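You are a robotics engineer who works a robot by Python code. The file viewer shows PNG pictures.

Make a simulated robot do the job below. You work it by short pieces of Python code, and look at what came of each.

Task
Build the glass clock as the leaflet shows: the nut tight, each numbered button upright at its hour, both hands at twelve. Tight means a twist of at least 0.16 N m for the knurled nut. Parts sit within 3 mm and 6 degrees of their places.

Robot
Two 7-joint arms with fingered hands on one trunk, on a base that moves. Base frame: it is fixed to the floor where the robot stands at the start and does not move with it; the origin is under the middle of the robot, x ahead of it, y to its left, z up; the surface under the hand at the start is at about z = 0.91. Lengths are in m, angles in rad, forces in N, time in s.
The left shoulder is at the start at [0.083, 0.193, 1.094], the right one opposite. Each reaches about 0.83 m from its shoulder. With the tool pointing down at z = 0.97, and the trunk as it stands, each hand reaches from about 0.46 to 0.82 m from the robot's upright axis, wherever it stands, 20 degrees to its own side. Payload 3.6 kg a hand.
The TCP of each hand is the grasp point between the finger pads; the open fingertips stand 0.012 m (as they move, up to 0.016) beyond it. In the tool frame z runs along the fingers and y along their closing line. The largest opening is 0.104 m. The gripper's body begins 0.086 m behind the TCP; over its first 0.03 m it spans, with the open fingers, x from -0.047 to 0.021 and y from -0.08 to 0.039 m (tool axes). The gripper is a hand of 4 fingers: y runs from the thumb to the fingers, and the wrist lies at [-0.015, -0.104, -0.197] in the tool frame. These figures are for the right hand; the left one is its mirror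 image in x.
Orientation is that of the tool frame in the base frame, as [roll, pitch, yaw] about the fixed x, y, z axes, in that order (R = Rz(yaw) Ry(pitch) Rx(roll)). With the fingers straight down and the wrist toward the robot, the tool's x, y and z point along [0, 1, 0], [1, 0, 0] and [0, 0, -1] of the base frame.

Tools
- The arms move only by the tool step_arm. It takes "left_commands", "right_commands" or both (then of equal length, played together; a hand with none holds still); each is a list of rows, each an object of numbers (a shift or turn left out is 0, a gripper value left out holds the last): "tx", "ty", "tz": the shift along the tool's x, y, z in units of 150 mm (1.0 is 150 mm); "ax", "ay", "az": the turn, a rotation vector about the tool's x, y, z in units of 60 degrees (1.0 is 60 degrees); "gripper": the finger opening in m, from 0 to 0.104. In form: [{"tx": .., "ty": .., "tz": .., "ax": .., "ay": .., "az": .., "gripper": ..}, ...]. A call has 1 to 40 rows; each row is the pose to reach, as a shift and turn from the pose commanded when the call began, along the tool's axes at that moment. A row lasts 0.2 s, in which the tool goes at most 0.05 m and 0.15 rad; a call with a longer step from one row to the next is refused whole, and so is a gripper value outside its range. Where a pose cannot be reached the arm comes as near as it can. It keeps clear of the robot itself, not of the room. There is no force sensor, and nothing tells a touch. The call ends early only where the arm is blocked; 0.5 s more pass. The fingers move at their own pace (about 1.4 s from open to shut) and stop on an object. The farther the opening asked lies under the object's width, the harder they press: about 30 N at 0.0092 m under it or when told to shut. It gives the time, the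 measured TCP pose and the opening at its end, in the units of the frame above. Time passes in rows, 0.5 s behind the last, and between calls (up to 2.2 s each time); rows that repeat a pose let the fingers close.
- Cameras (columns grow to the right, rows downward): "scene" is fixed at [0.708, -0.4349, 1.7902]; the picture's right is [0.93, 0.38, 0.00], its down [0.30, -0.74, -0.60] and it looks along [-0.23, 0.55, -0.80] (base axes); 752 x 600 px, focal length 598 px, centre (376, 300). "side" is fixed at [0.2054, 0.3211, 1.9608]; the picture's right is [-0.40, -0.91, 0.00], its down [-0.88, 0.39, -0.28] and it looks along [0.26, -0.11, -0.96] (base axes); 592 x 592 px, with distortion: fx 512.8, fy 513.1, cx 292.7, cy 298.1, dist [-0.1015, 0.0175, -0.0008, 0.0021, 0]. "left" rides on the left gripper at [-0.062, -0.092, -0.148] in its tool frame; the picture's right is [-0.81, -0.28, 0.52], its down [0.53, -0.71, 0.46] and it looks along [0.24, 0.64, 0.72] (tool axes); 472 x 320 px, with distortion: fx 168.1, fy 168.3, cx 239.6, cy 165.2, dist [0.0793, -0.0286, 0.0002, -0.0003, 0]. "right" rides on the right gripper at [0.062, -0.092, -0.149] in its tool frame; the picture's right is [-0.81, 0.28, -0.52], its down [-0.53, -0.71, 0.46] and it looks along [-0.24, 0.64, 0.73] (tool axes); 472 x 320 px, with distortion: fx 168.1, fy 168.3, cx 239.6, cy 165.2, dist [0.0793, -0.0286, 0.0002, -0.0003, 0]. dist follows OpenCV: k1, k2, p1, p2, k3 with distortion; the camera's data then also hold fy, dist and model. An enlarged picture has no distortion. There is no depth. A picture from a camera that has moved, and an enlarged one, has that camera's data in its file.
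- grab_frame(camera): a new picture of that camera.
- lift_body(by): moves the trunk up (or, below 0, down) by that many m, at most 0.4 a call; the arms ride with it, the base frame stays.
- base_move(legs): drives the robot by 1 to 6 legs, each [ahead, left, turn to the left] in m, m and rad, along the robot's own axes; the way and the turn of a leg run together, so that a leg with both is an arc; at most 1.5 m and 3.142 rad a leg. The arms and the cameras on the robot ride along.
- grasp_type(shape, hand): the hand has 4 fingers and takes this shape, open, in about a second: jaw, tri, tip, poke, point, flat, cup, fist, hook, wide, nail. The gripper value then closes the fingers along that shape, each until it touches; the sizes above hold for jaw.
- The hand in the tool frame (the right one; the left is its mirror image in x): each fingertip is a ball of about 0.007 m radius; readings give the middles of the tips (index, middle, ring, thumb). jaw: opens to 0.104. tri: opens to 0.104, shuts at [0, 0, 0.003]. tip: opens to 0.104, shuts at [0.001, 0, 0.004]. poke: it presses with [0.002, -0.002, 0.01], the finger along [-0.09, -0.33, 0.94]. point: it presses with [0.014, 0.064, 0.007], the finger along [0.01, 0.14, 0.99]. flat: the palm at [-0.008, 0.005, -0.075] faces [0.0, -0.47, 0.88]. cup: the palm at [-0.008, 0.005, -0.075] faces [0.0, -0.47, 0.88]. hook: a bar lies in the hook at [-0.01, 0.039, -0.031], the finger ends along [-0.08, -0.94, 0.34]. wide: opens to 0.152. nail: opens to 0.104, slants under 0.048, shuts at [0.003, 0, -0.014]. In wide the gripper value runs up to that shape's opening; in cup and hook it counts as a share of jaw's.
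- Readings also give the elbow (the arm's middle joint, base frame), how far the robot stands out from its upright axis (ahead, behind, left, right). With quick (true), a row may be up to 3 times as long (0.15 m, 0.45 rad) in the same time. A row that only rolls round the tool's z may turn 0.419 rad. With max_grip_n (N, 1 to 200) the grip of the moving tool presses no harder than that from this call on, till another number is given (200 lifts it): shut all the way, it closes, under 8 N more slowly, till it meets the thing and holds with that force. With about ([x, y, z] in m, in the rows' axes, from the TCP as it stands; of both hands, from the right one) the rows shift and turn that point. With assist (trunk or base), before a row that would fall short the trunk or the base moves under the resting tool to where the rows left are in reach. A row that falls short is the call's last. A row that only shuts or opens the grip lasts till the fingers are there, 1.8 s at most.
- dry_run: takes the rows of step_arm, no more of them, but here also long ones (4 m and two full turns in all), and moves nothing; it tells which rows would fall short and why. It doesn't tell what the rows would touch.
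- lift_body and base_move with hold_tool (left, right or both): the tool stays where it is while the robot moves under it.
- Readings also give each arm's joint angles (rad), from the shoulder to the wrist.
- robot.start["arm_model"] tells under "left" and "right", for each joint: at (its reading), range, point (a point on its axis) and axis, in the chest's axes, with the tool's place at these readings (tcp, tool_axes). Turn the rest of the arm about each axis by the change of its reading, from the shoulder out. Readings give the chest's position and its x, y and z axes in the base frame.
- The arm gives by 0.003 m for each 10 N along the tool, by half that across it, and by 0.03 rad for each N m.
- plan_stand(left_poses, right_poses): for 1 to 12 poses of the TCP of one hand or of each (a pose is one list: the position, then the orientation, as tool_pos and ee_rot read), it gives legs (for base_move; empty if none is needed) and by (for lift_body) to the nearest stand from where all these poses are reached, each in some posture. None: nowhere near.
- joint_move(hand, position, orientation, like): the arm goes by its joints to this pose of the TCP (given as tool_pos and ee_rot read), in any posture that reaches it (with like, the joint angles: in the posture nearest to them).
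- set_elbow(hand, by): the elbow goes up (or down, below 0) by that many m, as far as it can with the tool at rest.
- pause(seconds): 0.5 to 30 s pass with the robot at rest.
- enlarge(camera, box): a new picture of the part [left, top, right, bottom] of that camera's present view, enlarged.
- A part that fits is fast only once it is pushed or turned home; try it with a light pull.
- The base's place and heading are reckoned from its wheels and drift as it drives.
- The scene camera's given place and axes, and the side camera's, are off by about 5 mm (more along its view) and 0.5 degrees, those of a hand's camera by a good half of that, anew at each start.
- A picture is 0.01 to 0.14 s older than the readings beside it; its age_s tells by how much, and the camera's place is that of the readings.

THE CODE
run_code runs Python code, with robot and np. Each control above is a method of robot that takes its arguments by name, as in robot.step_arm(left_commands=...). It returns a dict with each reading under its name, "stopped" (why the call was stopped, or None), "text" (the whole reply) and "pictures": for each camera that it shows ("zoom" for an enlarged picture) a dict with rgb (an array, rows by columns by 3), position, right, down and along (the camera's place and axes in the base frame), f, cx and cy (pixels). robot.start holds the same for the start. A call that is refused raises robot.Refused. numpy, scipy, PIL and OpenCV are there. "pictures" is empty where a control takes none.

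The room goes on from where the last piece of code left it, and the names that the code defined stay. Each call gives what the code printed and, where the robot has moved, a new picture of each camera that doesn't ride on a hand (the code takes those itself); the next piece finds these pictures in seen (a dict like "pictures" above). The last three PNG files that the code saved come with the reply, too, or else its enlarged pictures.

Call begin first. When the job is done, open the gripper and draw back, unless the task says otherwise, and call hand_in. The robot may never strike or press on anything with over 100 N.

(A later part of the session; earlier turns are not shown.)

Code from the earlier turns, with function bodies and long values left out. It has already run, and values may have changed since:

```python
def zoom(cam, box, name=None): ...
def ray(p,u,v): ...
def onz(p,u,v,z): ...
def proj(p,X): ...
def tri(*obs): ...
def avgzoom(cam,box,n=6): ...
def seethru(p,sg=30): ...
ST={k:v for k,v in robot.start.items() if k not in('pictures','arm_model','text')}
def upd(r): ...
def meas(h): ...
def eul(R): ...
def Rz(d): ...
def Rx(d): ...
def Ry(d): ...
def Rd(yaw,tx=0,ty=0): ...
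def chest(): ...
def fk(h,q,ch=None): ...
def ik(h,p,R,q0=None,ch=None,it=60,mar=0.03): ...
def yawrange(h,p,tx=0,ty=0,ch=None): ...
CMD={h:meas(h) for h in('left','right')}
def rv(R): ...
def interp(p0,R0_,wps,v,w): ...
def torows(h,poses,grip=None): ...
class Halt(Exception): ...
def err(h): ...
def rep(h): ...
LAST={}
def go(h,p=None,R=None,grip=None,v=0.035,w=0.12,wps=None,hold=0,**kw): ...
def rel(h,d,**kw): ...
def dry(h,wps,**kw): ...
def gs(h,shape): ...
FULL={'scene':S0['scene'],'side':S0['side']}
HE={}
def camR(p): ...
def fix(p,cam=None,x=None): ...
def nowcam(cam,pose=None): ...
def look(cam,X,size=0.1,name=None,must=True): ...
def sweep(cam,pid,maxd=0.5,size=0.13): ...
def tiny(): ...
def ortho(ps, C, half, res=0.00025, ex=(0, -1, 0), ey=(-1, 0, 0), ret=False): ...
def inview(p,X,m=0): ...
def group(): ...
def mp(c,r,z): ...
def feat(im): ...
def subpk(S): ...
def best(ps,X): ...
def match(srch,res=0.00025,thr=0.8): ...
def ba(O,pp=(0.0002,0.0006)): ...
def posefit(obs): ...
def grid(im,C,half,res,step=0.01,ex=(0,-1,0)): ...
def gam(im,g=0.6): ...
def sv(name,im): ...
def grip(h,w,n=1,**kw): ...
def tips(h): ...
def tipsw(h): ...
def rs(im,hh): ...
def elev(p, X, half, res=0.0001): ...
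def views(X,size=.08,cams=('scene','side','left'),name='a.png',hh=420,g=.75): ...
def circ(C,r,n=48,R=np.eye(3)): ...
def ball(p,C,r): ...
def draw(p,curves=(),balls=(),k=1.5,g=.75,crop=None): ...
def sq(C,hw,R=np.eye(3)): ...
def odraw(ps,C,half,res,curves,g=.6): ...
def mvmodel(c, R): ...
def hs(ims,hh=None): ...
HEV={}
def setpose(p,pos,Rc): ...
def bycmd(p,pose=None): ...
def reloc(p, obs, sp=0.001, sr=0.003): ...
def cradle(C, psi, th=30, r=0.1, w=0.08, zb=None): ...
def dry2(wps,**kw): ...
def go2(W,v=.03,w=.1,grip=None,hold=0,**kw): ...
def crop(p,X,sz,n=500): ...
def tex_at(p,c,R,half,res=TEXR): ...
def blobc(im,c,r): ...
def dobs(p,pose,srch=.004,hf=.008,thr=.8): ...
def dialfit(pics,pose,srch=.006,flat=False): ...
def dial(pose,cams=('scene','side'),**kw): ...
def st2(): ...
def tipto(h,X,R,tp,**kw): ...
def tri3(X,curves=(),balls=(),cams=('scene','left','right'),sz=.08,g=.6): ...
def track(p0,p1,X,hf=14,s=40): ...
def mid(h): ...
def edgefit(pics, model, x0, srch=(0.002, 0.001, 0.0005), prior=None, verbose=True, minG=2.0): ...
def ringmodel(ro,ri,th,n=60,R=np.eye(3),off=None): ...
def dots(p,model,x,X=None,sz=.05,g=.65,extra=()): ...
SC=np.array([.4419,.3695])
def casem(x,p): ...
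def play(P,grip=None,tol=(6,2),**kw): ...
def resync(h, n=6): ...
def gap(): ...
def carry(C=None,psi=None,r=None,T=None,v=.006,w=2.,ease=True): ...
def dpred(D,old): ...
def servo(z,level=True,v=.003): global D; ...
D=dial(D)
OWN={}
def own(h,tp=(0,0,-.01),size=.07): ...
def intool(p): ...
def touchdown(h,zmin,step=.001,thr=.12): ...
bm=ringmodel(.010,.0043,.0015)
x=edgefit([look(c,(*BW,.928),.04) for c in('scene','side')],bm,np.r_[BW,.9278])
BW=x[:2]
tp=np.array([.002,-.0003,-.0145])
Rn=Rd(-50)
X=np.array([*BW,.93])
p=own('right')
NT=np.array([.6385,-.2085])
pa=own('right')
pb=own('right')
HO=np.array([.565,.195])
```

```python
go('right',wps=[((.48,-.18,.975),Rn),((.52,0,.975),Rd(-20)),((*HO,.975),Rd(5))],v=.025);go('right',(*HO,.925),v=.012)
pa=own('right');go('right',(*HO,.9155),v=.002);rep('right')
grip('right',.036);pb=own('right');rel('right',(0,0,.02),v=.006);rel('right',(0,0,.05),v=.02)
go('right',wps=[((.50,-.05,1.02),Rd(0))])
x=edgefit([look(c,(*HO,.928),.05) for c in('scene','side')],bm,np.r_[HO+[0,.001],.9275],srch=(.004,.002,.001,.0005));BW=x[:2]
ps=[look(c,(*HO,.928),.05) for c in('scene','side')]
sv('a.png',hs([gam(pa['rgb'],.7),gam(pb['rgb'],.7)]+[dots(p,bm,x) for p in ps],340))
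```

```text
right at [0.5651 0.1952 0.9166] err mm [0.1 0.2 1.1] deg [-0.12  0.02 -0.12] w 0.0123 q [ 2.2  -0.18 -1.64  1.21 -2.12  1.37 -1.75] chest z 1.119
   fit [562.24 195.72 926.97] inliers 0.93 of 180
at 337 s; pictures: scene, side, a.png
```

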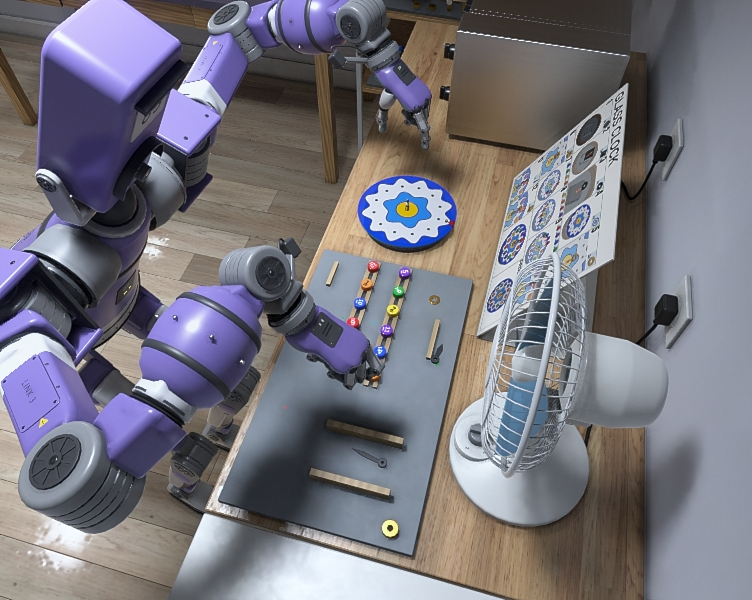

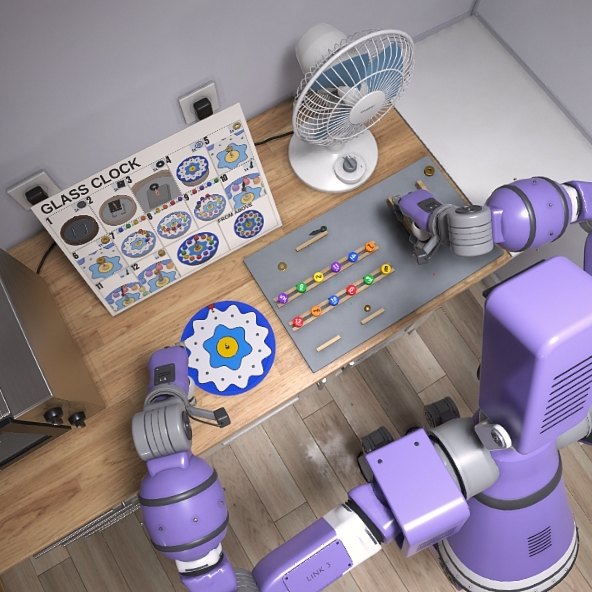

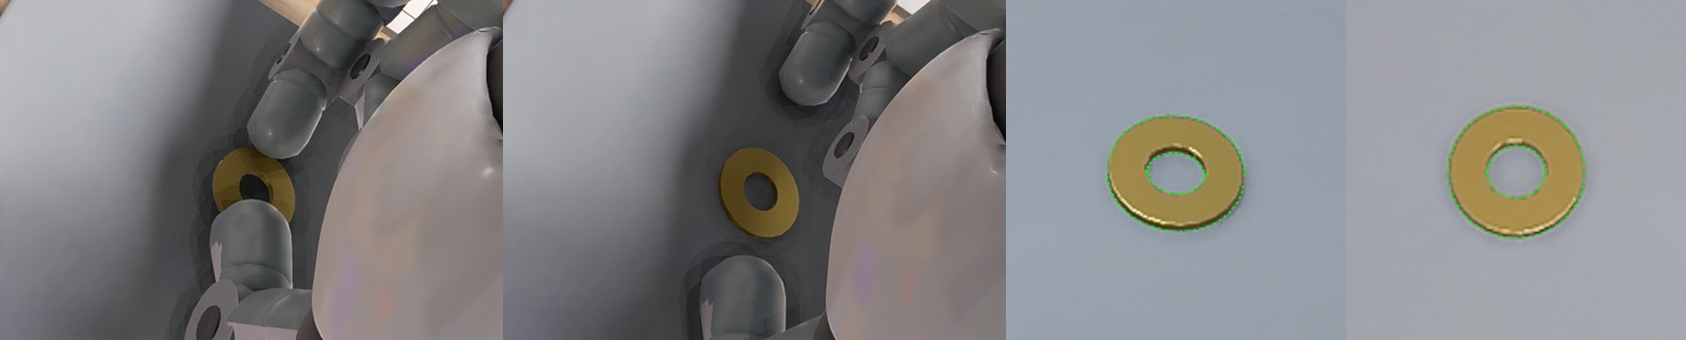

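```python
go('right',(.44,-.25,1.05),Rd(10))
gs('left','nail');grip('left',.030,max_grip_n=5);grip('left',.030);print(tips('left')[[0,3]])
tp=np.array([-.002,-.0005,-.0145]);Rn=Rd(0)
tipto('left',(.52,.25,1.02),Rn,tp);tipto('left',(BW[0],BW[1]-.001,.96),Rn,tp,v=.02);tipto('left',(BW[0],BW[1]-.001,.934),Rn,tp,v=.006)
p=own('left');xx=edgefit([p],bm,np.r_[BW,.927],prior=np.array([.01,.01,1e-5]));print(CMD['left'][1].T@(xx-CMD['left'][0])*1000)
go('left',(*CMD['left'][0][:2],.9140),v=.002);grip('left',0,max_grip_n=5);rep('left');print(tips('left')[[0,3]])
pa=own('left');rel('left',(0,0,.032),v=.008);pb=own('left');print(tips('left')[[0,3]])
sv('a.png',hs([gam(p['rgb'],.7),gam(pa['rgb'],.7),gam(pb['rgb'],.7)],380))
```

```text
[[-0.0025  0.0224 -0.0135]
 [-0.0022 -0.023  -0.0151]]
   fit [561.5  194.73 927.  ] inliers 0.67 of 84
[-1.9838 -1.2393 -7.4999]
left at [0.5643 0.1981 0.9161] err mm [1.6 1.4 2.1] deg [ 0.11 -0.21 -0.1 ] w 0.0123 q [ 1.68  0.91 -0.98  1.98  0.88 -1.48  0.9 ] chest z 1.1192
[[-0.0021  0.0124 -0.0128]
 [-0.0018 -0.0158 -0.0133]]
[[-0.003   0.0144 -0.0126]
 [-0.0028 -0.0161 -0.0146]]
at 350 s; pictures: scene, side, a.png
```

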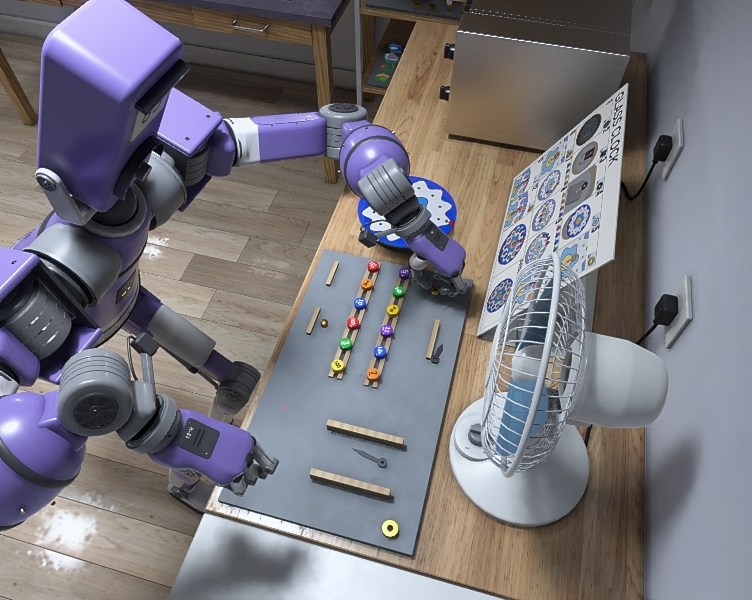

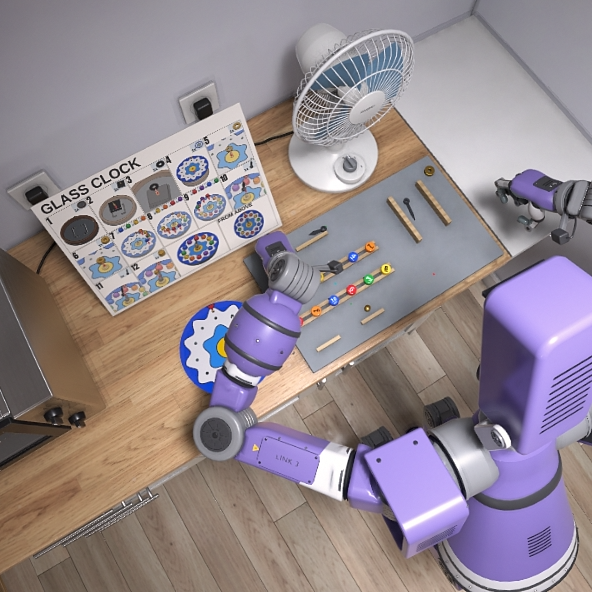

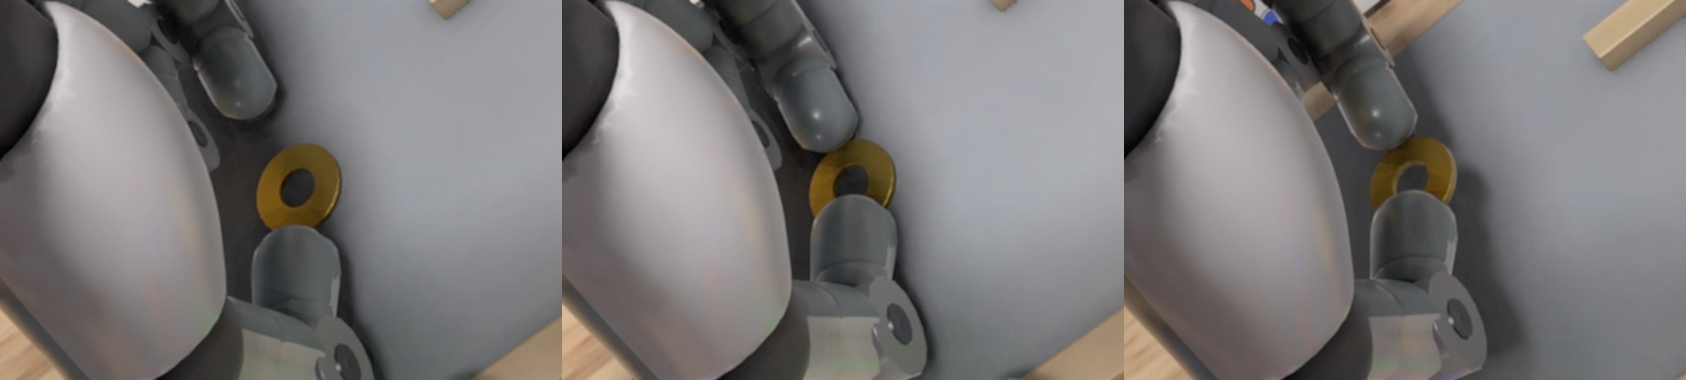

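```python
def handloc(h,X,size=.05,verbose=False):
    w=bycmd(look(h,np.array([*D[0][:2],D[0][2]])*.5+.5*np.array(X),.19));ob=dobs(w,D,srch=.004,thr=.75)
    z=bycmd(look(h,X,size))
    if len(ob)<4: print('   few landmarks',len(ob));return z
    ob=[(D[0]+D[1]@o[0],o[1],o[2]) for o in ob];q=reloc(w,ob,sp=.002,sr=.005)
    r_=np.linalg.norm(proj(q,np.array([o[0] for o in ob]))-np.array([o[1:] for o in ob]),axis=1)
    if verbose: print('   loc',len(ob),(q['corr'][:3]*1000).round(2),np.degrees(q['corr'][3:]).round(2),np.median(r_).round(2))
    z=setpose(z,q['position'],camR(q));z['corr']=q['corr'];return z
wp=np.array([-.002,-.0012,-.0122])
go('left',wps=[(CMD['left'][0]+[0,0,.04],Rn),(np.r_[SC,1.005]-Rn@wp,Rn)],v=.025);tipto('left',(SC[0],SC[1]-.001,.983),Rn,wp,v=.008)
def seering(model,x0,zc,prior=(.005,.005,.005,.15,.15),srch=(.003,.002,.001,.0005),sz=.05):
    X=np.array([*x0[:2],zc]);ps=[look('scene',X,.05),handloc('left',X,.05,True)]
    x=edgefit(ps,model,x0,srch=srch,prior=np.array(prior));LAST['ps']=ps
    return x,hs([dots(p,model,x,X,sz,extra=[circ((*SC,.9755),.0019),circ((*SC,.9595),.004)],g=.7) for p in ps])
x,im=seering(bm,np.r_[SC,.983,0,0],.978);sv('a.png',im)
```

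```text
loc 22 [ 0.14  1.28 -1.07] [ 0.11  0.18 -0.17] 0.23
   fit [442.06 369.5  982.04  15.13  79.57] inliers 0.45 of 155
at 354 s; pictures: scene, side, a.png
```

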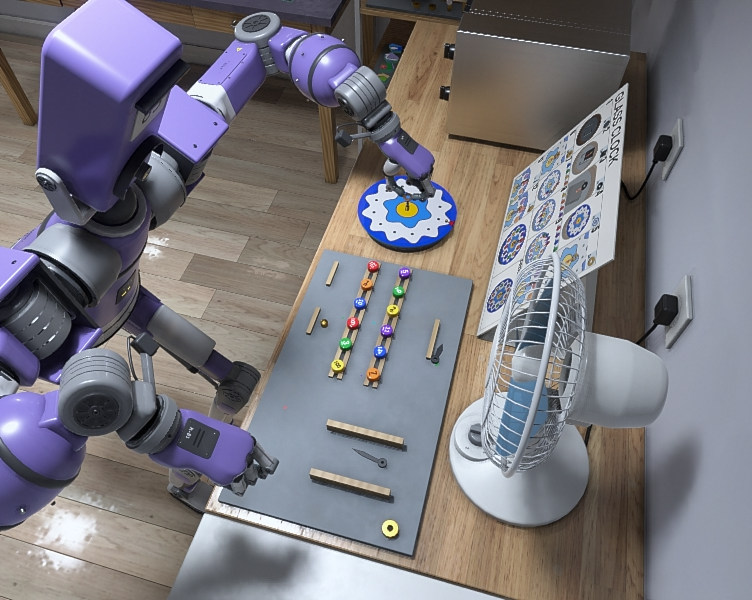

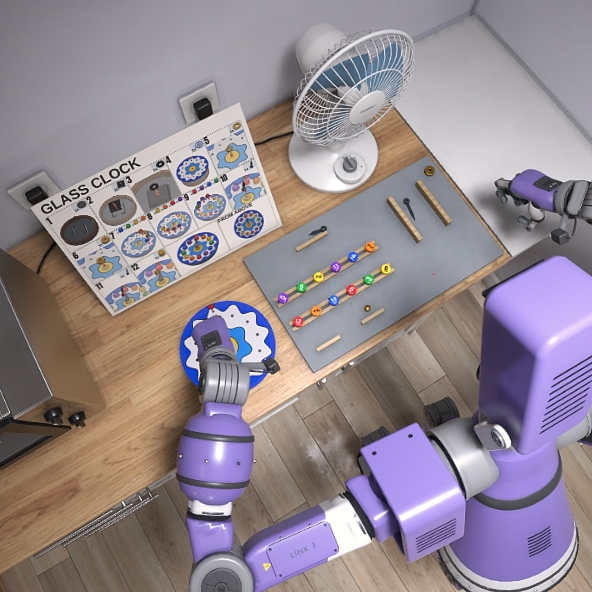

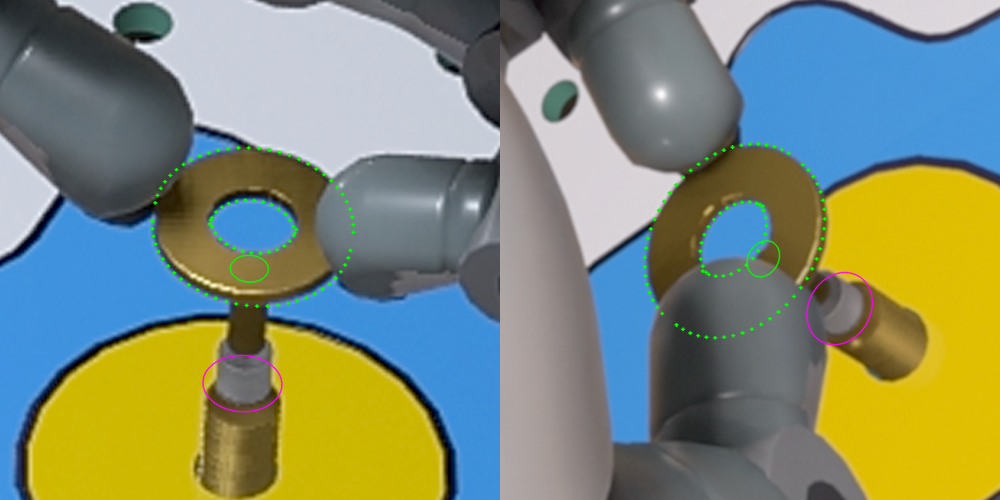

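```python
rel('left',(*(SC-x[:2]),0),v=.002);rel('left',(0,0,-.018),v=.003)
x,im1=seering(bm,np.r_[SC,x[2]-.018,x[3:]],.963,srch=(.0015,.001,.0005))
assert np.linalg.norm(x[:2]-SC)<.0012
rel('left',(*(SC-x[:2]),0),v=.002);rel('left',(0,0,-.010),v=.0015)
x,im2=seering(bm,np.r_[SC,x[2]-.010,x[3:]],.96,srch=(.0015,.001,.0005))
sv('a.png',np.vstack([im1,im2]))
```

```text
loc 20 [ 0.15  1.   -0.7 ] [ 0.1   0.25 -0.17] 0.22
   fit [440.83 369.08 964.49 -15.49  10.81] inliers 0.41 of 136
   loc 21 [ 0.6   0.52 -0.76] [ 0.09  0.22 -0.15] 0.19
   fit [441.88 368.86 954.8    1.55  63.28] inliers 0.48 of 146
at 358 s; pictures: scene, side, a.png
```

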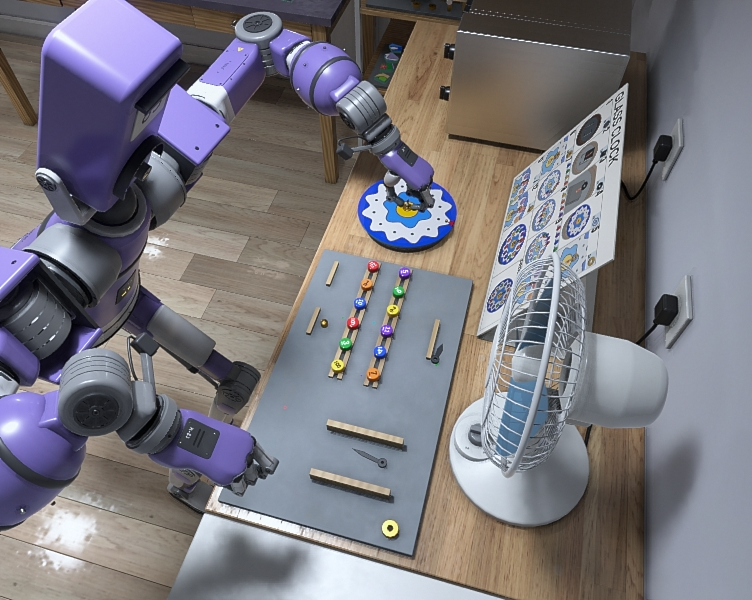

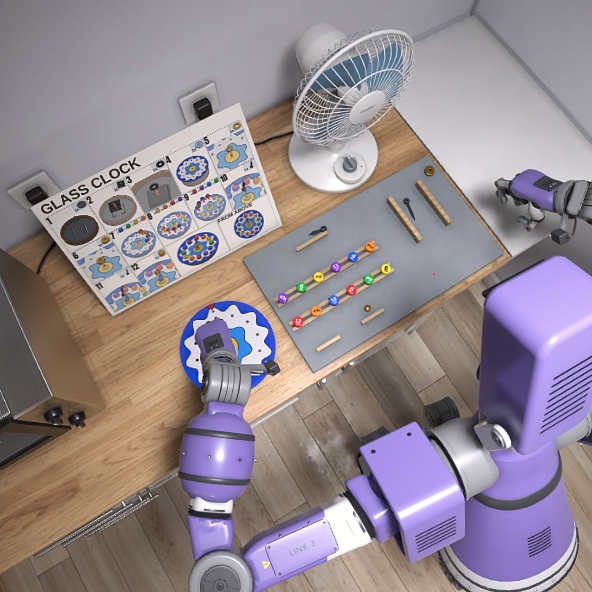

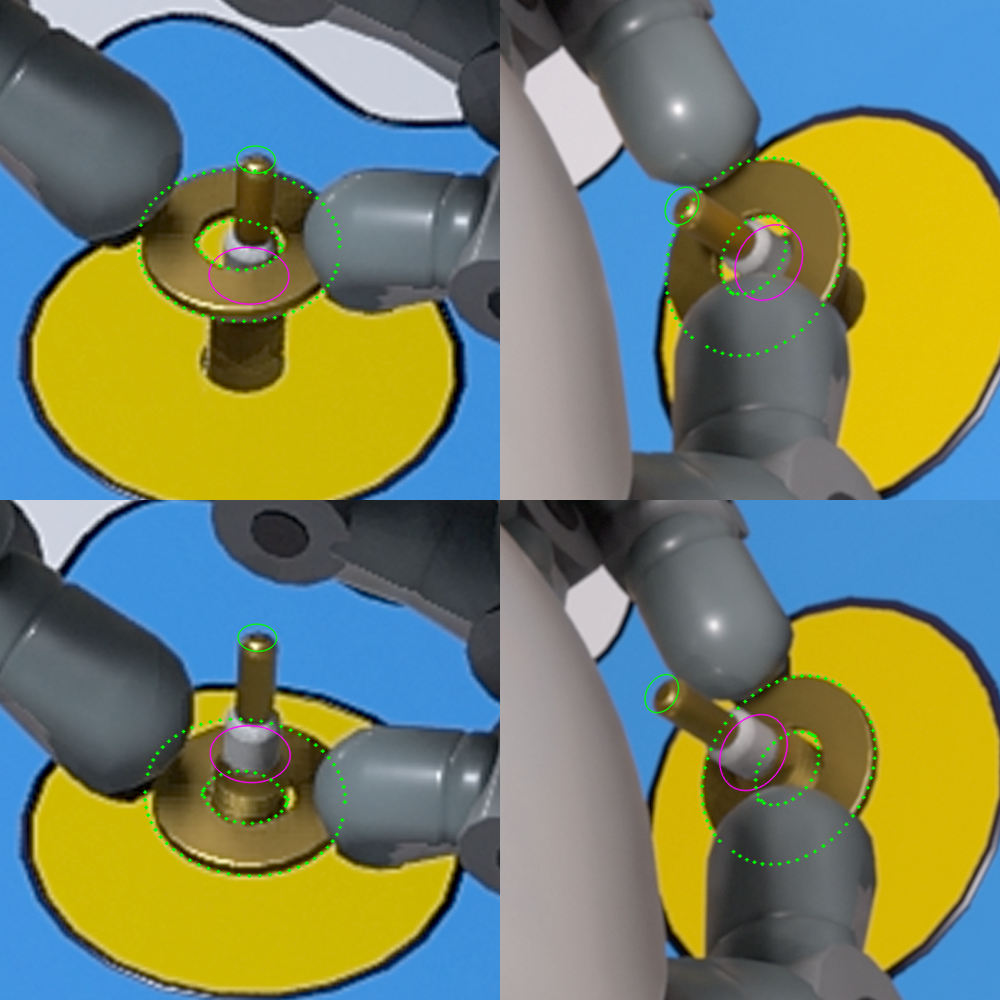

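```python
rel('left',(0,0,-.005),v=.0015);grip('left',.034);rel('left',(0,0,.06),v=.012);go('left',(.38,.47,1.06),Rd(-15))
X=np.array([*SC,.955]);ps=[look(c,X,.06) for c in('scene','side')]+[handloc('left',X,.05,True)]
x=edgefit(ps,bm,np.r_[SC,.949,0,0],srch=(.002,.001,.0005),prior=np.array([.005]*3+[.2]*2))
Xe=np.array([*SC,.962])
sv('a.png',hs([dots(p,bm,x,X,.05) for p in ps[:2]]+[elev(p,Xe,(.012,.02),.00008) for p in(ps[0],ps[2])],500))
NT=np.array([.6385,-.2085]);pn=[look(c,(*NT,.93),.04) for c in('scene','side','right')]
nm=ringmodel(.0118,.0045,.008);xn=edgefit(pn[:2],nm,np.r_[NT,.9345])
sv('b.png',hs([dots(p,nm,xn,sz=.04) for p in pn]))
```

```text
loc 38 [-0.01  0.58  0.63] [-0.08 -0.03 -0.26] 0.23
   fit [442.22 369.49 948.74  -6.69  -7.07] inliers 0.56 of 261
   fit [ 638.36 -208.36  933.68] inliers 0.42 of 170
at 363 s; pictures: scene, side, a.png, b.png
```

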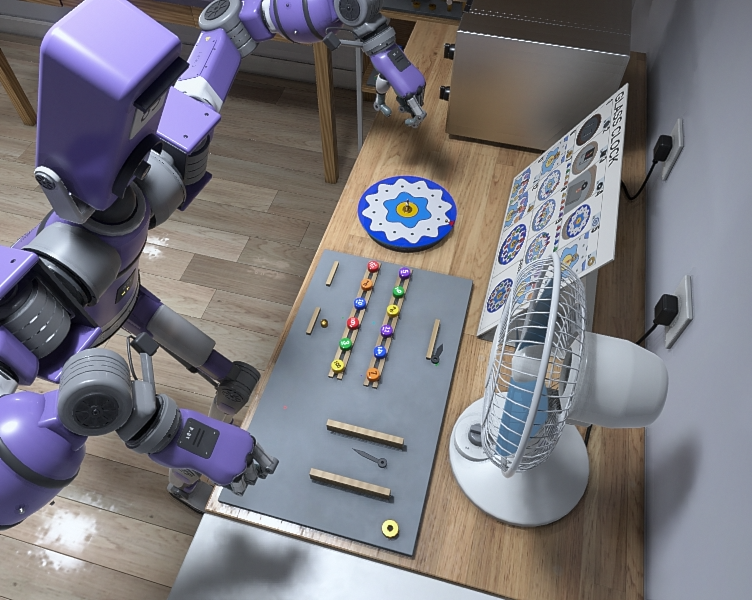

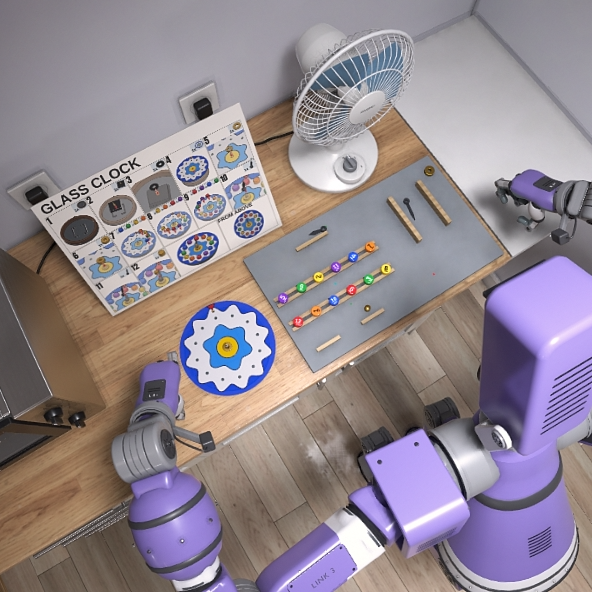

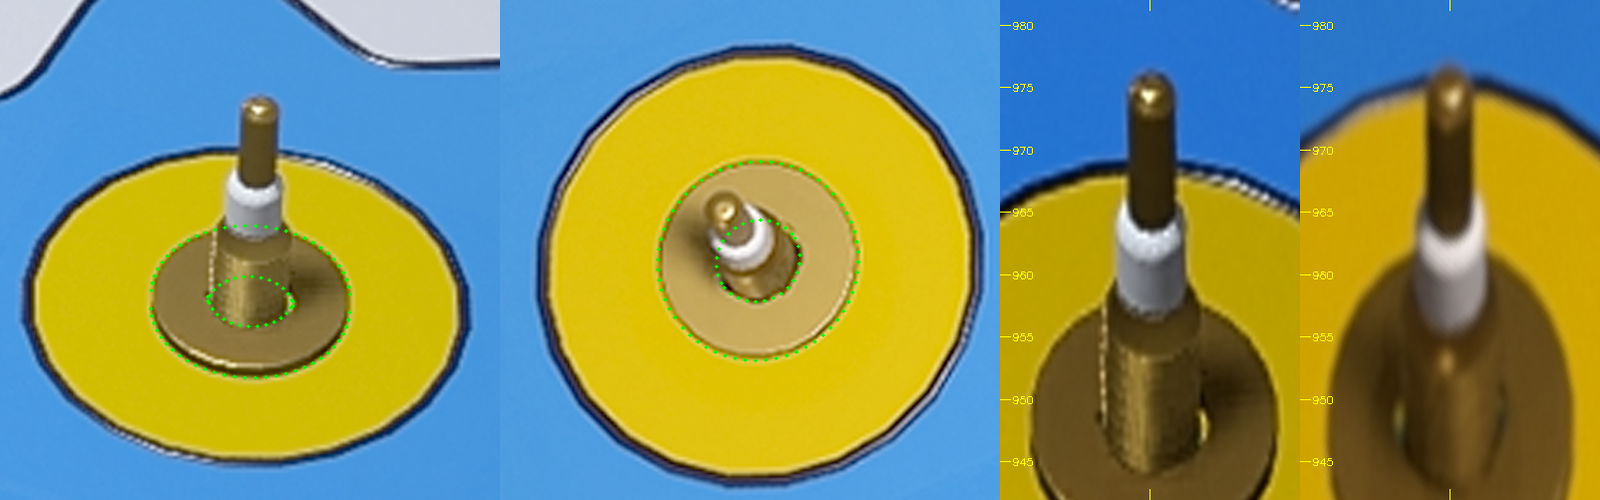

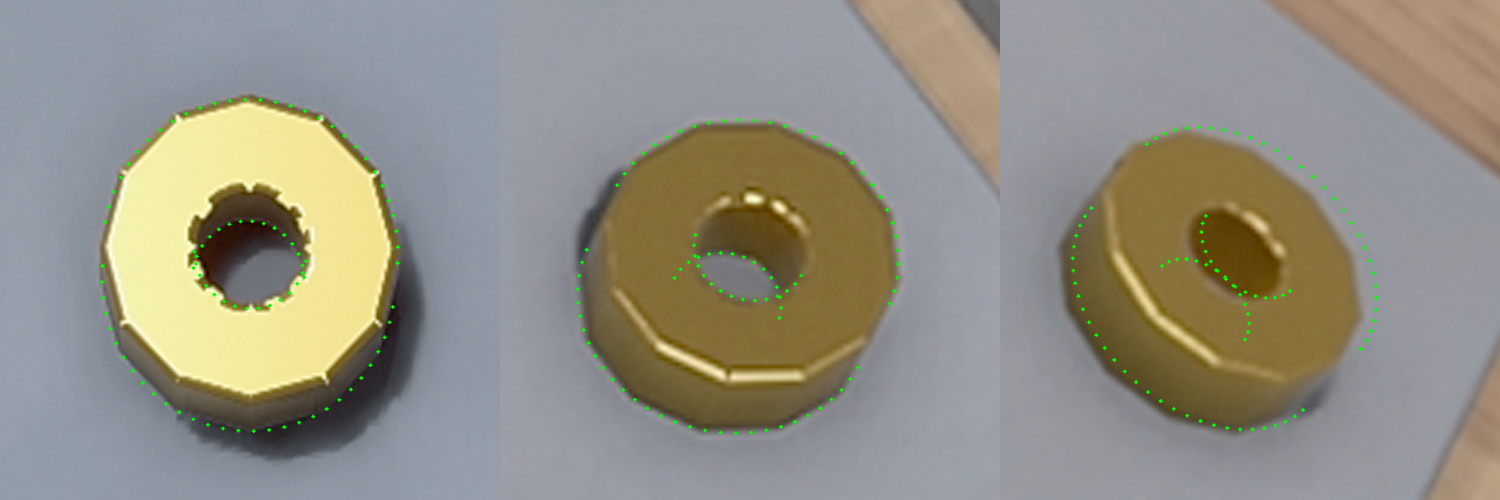

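```python
NT=xn[:2];gs('right','tip');grip('right',.04,max_grip_n=8);print(tips('right')[[0,3]])
Rn=Rd(-15);tp=np.array([-.001,-.0003,.003])
print(dry('right',[(np.r_[NT,1.0],Rn),(np.r_[NT,.93],Rn)]).split('\n')[0])
tipto('right',(.58,-.22,1.0),Rn,tp);tipto('right',(*NT,.96),Rn,tp,v=.02);tipto('right',(*NT,.9305),Rn,tp,v=.006);rep('right')
p=own('right',(0,0,0))
grip('right',.028);grip('right',0,max_grip_n=8);print(tips('right')[[0,3]],ST['right_grip_width']);pa=own('right',(0,0,0))
rel('right',(0,0,.04),v=.008);pb=own('right',(0,0,0));print(tips('right')[[0,3]],ST['right_grip_width'])
sv('a.png',hs([gam(p['rgb'],.7),gam(pa['rgb'],.7),gam(pb['rgb'],.7)],380))
```

```text
[[ 0.0007  0.0266  0.004 ]
 [ 0.0002 -0.0268  0.0024]]
every row is in reach
right at [ 0.6393 -0.2075  0.9338] err mm [ 0.4 -0.   0.3] deg [ 0.23 -0.03  0.11] w 0.0405 q [ 2.12  0.78 -1.5   1.62 -2.15  1.35 -1.99] chest z 1.1214
[[ 0.0013  0.0167  0.003 ]
 [-0.0001 -0.0154  0.0019]] 0.0231
[[ 0.0004  0.0122  0.0033]
 [ 0.0003 -0.0117  0.0022]] 0.0141
at 373 s; pictures: scene, side, a.png
```

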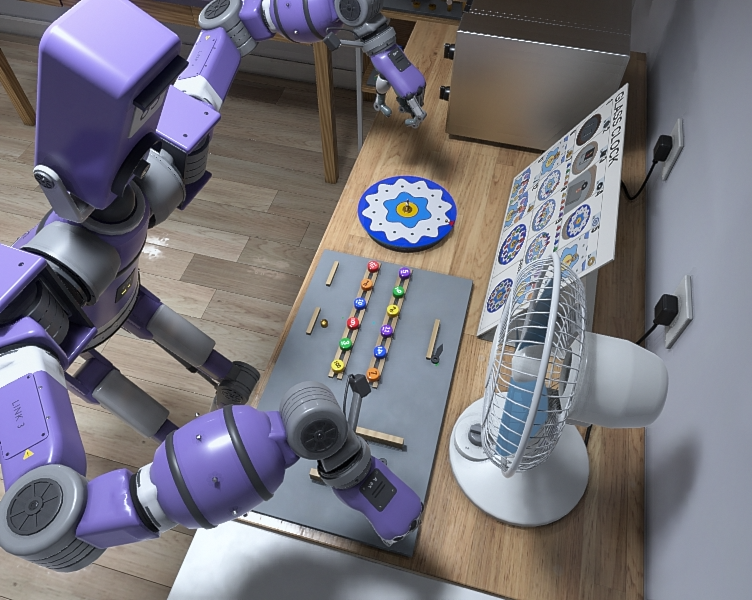

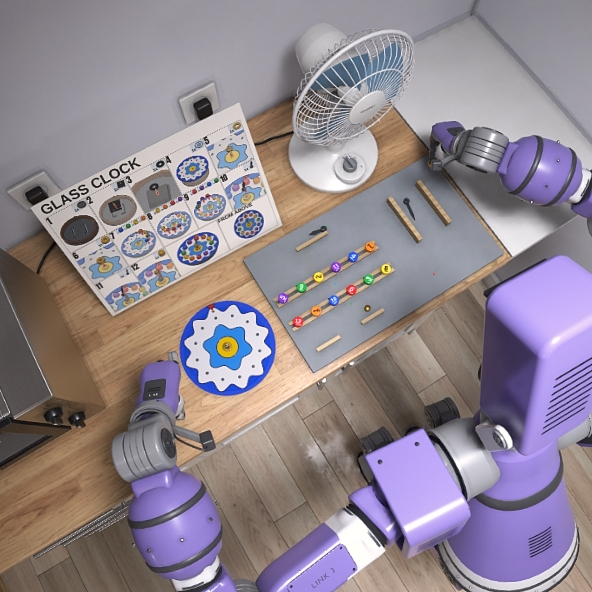

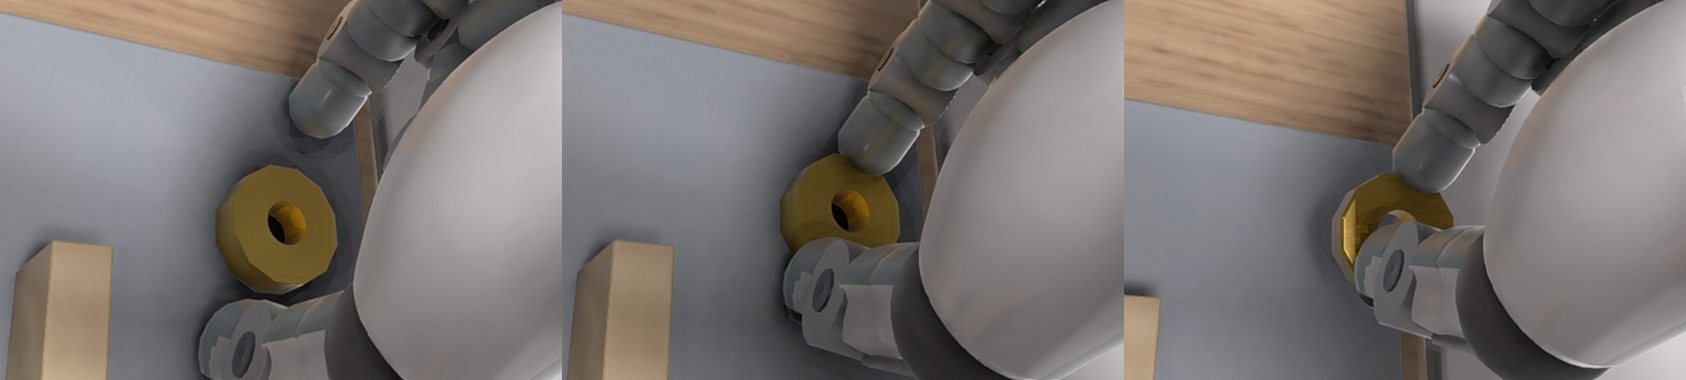

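```python
X=CMD['right'][0]+[0,0,-.005]
ps=[look(c,X,.06) for c in('scene','side')]+[own('right',(0,0,0))]
sv('a.png',hs([draw(p,crop=(X,.07)) for p in ps]));upd(robot.pause(seconds=.5));print(tips('right')[[0,3]],ST['right_grip_width'])
```

```text
[[ 0.0004  0.0122  0.0033]
 [ 0.0002 -0.0107  0.0023]] 0.0132
at 374 s; pictures: scene, side, a.png
```

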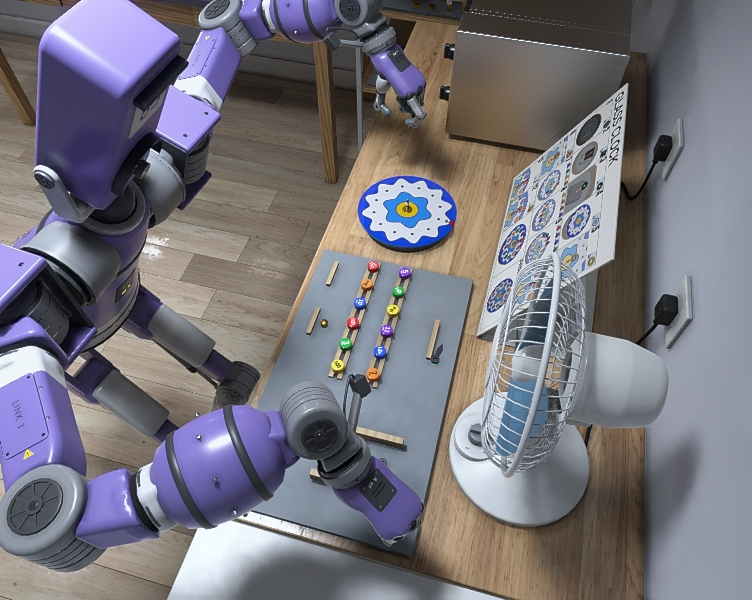

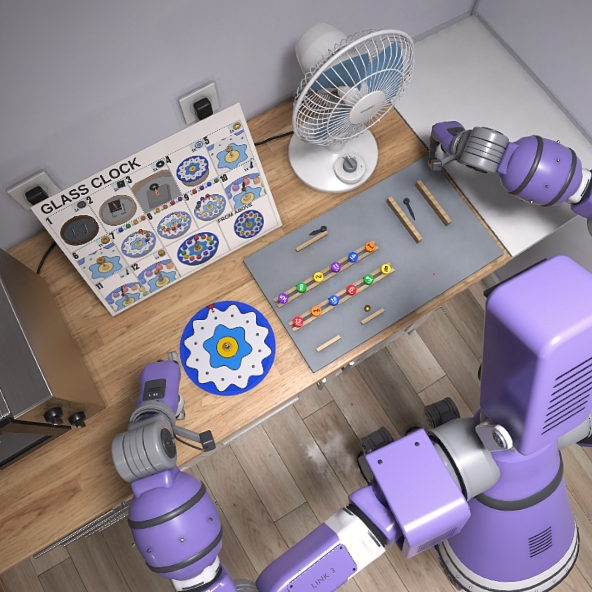

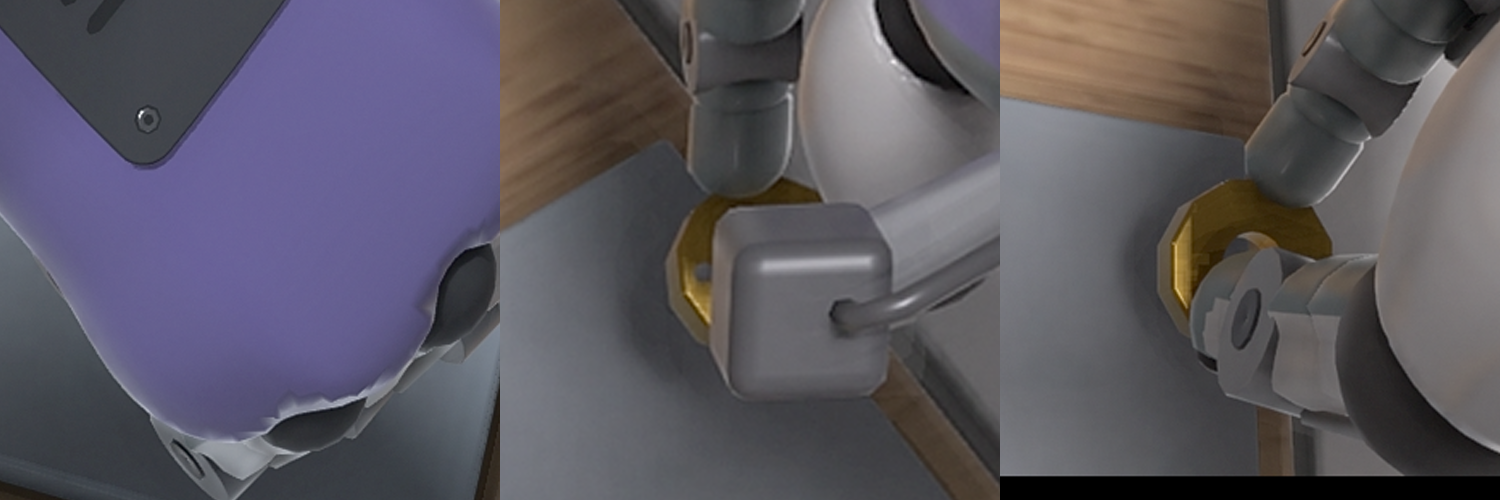

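```python
go('right',(*(CMD['right'][0][:2]+[-.003,.002]),.9455),v=.008);pa=own('right',(0,0,0));print(ST['right_grip_width'])
grip('right',.044);pb=own('right',(0,0,0))
rel('right',(0,0,.03),v=.01);go('right',(.54,-.27,1.02))
pn=[look(c,(*NT,.93),.05) for c in('scene','side')]
xn=edgefit(pn[:2],nm,np.r_[NT,.9338],srch=(.005,.003,.002,.001,.0005))
sv('a.png',hs([gam(pa['rgb'],.7),gam(pb['rgb'],.7)]+[dots(p,nm,xn,X=np.r_[NT,.93],sz=.08) for p in pn],340))
```

```text
0.0132
   fit [ 634.1  -207.16  933.66] inliers 0.44 of 170
at 379 s; pictures: scene, side, a.png
```

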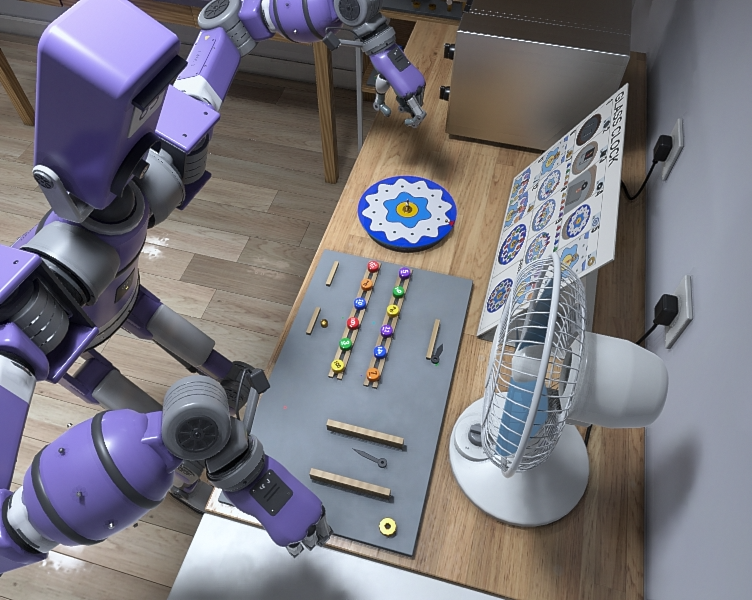

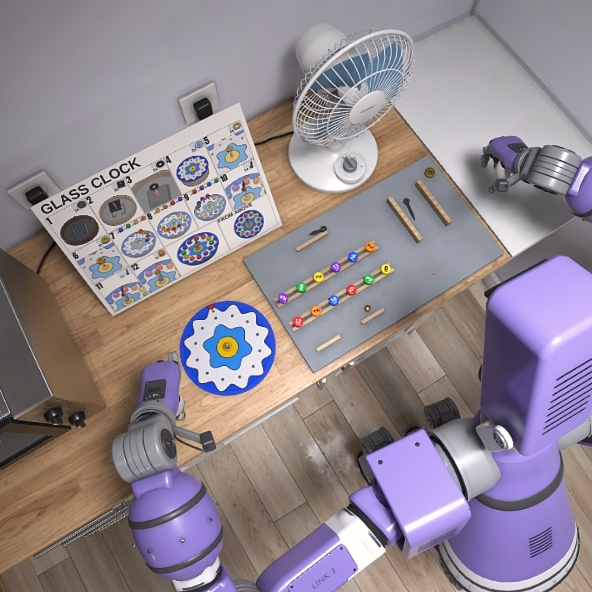

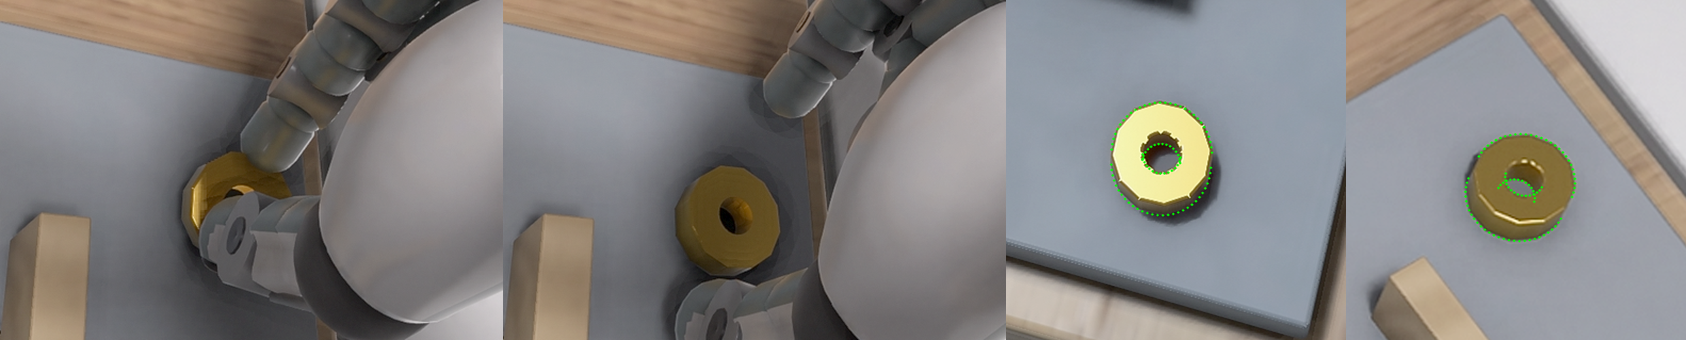

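```python
NT=xn[:2];gs('right','nail');grip('right',.036,max_grip_n=5);grip('right',.036)
Rn=Rd(-15);tp=np.array([.0008,-.0008,-.0145])
tipto('right',(*NT,.96),Rn,tp,v=.025);tipto('right',(*NT,.934),Rn,tp,v=.006)
p=own('right');xx=edgefit([p],nm,np.r_[NT,.9337],prior=np.array([.01,.01,1e-5]));print(CMD['right'][1].T@(xx-CMD['right'][0])*1000)
go('right',(*CMD['right'][0][:2],.9152),v=.002);grip('right',0,max_grip_n=6,n=3);rep('right');print(tips('right')[[0,3]])
pa=own('right');rel('right',(0,0,.008),v=.004);upd(robot.pause(seconds=1.5));pb=own('right');print(tips('right')[[0,3]],ST['right_grip_width'])
sv('a.png',hs([gam(p['rgb'],.7),gam(pa['rgb'],.7),gam(pb['rgb'],.7)],380))
```

```text
fit [ 634.35 -206.7   933.7 ] inliers 0.57 of 80
[  1.3088  -0.6843 -14.2004]
right at [ 0.6342 -0.2074  0.9153] err mm [-0.5  0.7  0.1] deg [-0.13  0.19 -0.06] w 0.0177 q [ 2.08  0.79 -1.52  1.64 -2.19  1.33 -1.96] chest z 1.1269
[[ 0.0029  0.016  -0.0139]
 [ 0.0031 -0.0176 -0.0145]]
[[ 0.0028  0.0146 -0.0132]
 [ 0.0031 -0.0176 -0.0145]] 0.0166
at 390 s; pictures: scene, side, a.png
```

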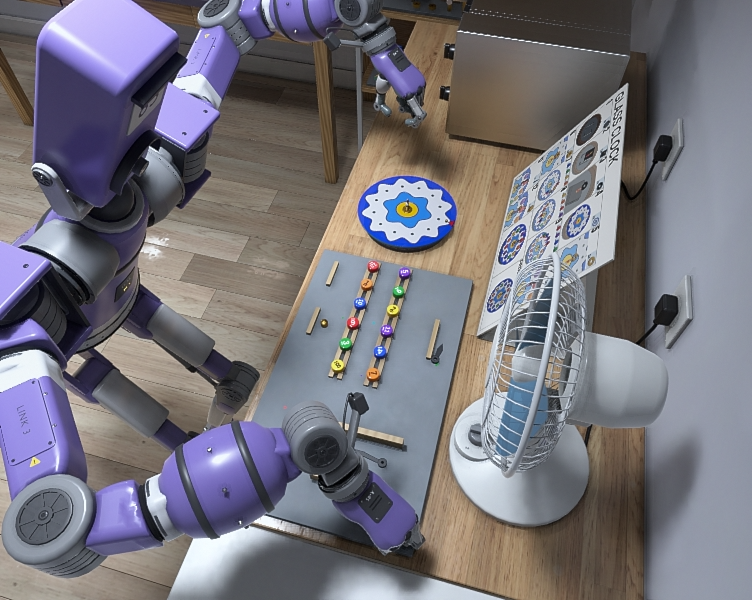

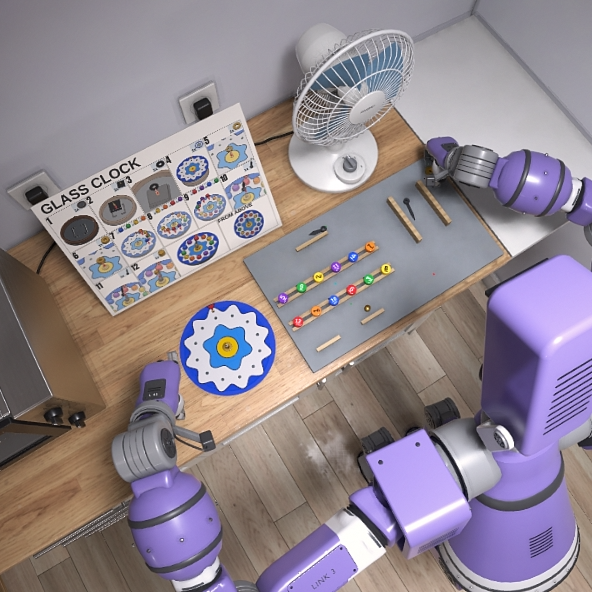

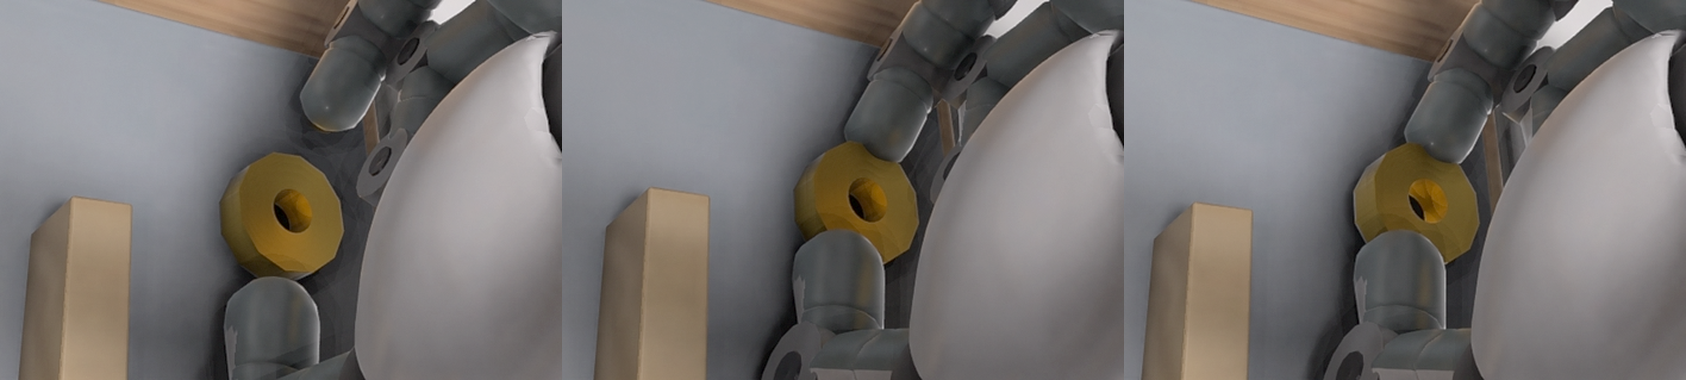

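```python
go('right',(*CMD['right'][0][:2],.945),v=.008);pa=own('right');print(ST['right_grip_width'])
assert ST['right_grip_width']>.0145
go('right',wps=[((.575,-.15,.945),Rd(-15)),((.572,0,.945),Rd(-5)),((*HO,.945),Rd(5))],v=.025);pb=own('right');print(ST['right_grip_width'])
go('right',(*HO,.921),v=.008);go('right',(*HO,.9152),v=.002)
grip('right',.04);rel('right',(0,0,.02),v=.006);rel('right',(0,0,.05),v=.02);go('right',wps=[((.50,-.05,1.02),Rd(0))])
pn=[look(c,(*HO,.93),.05) for c in('scene','side')]
xn=edgefit(pn[:2],nm,np.r_[HO+[-.002,0],.9334],srch=(.005,.003,.002,.001,.0005))
sv('a.png',hs([gam(pa['rgb'],.7),gam(pb['rgb'],.7)]+[dots(p,nm,xn,sz=.05) for p in pn],340))
```

```text
0.0166
0.0165
   fit [562.98 196.24 933.5 ] inliers 0.62 of 172
at 403 s; pictures: scene, side, a.png
```

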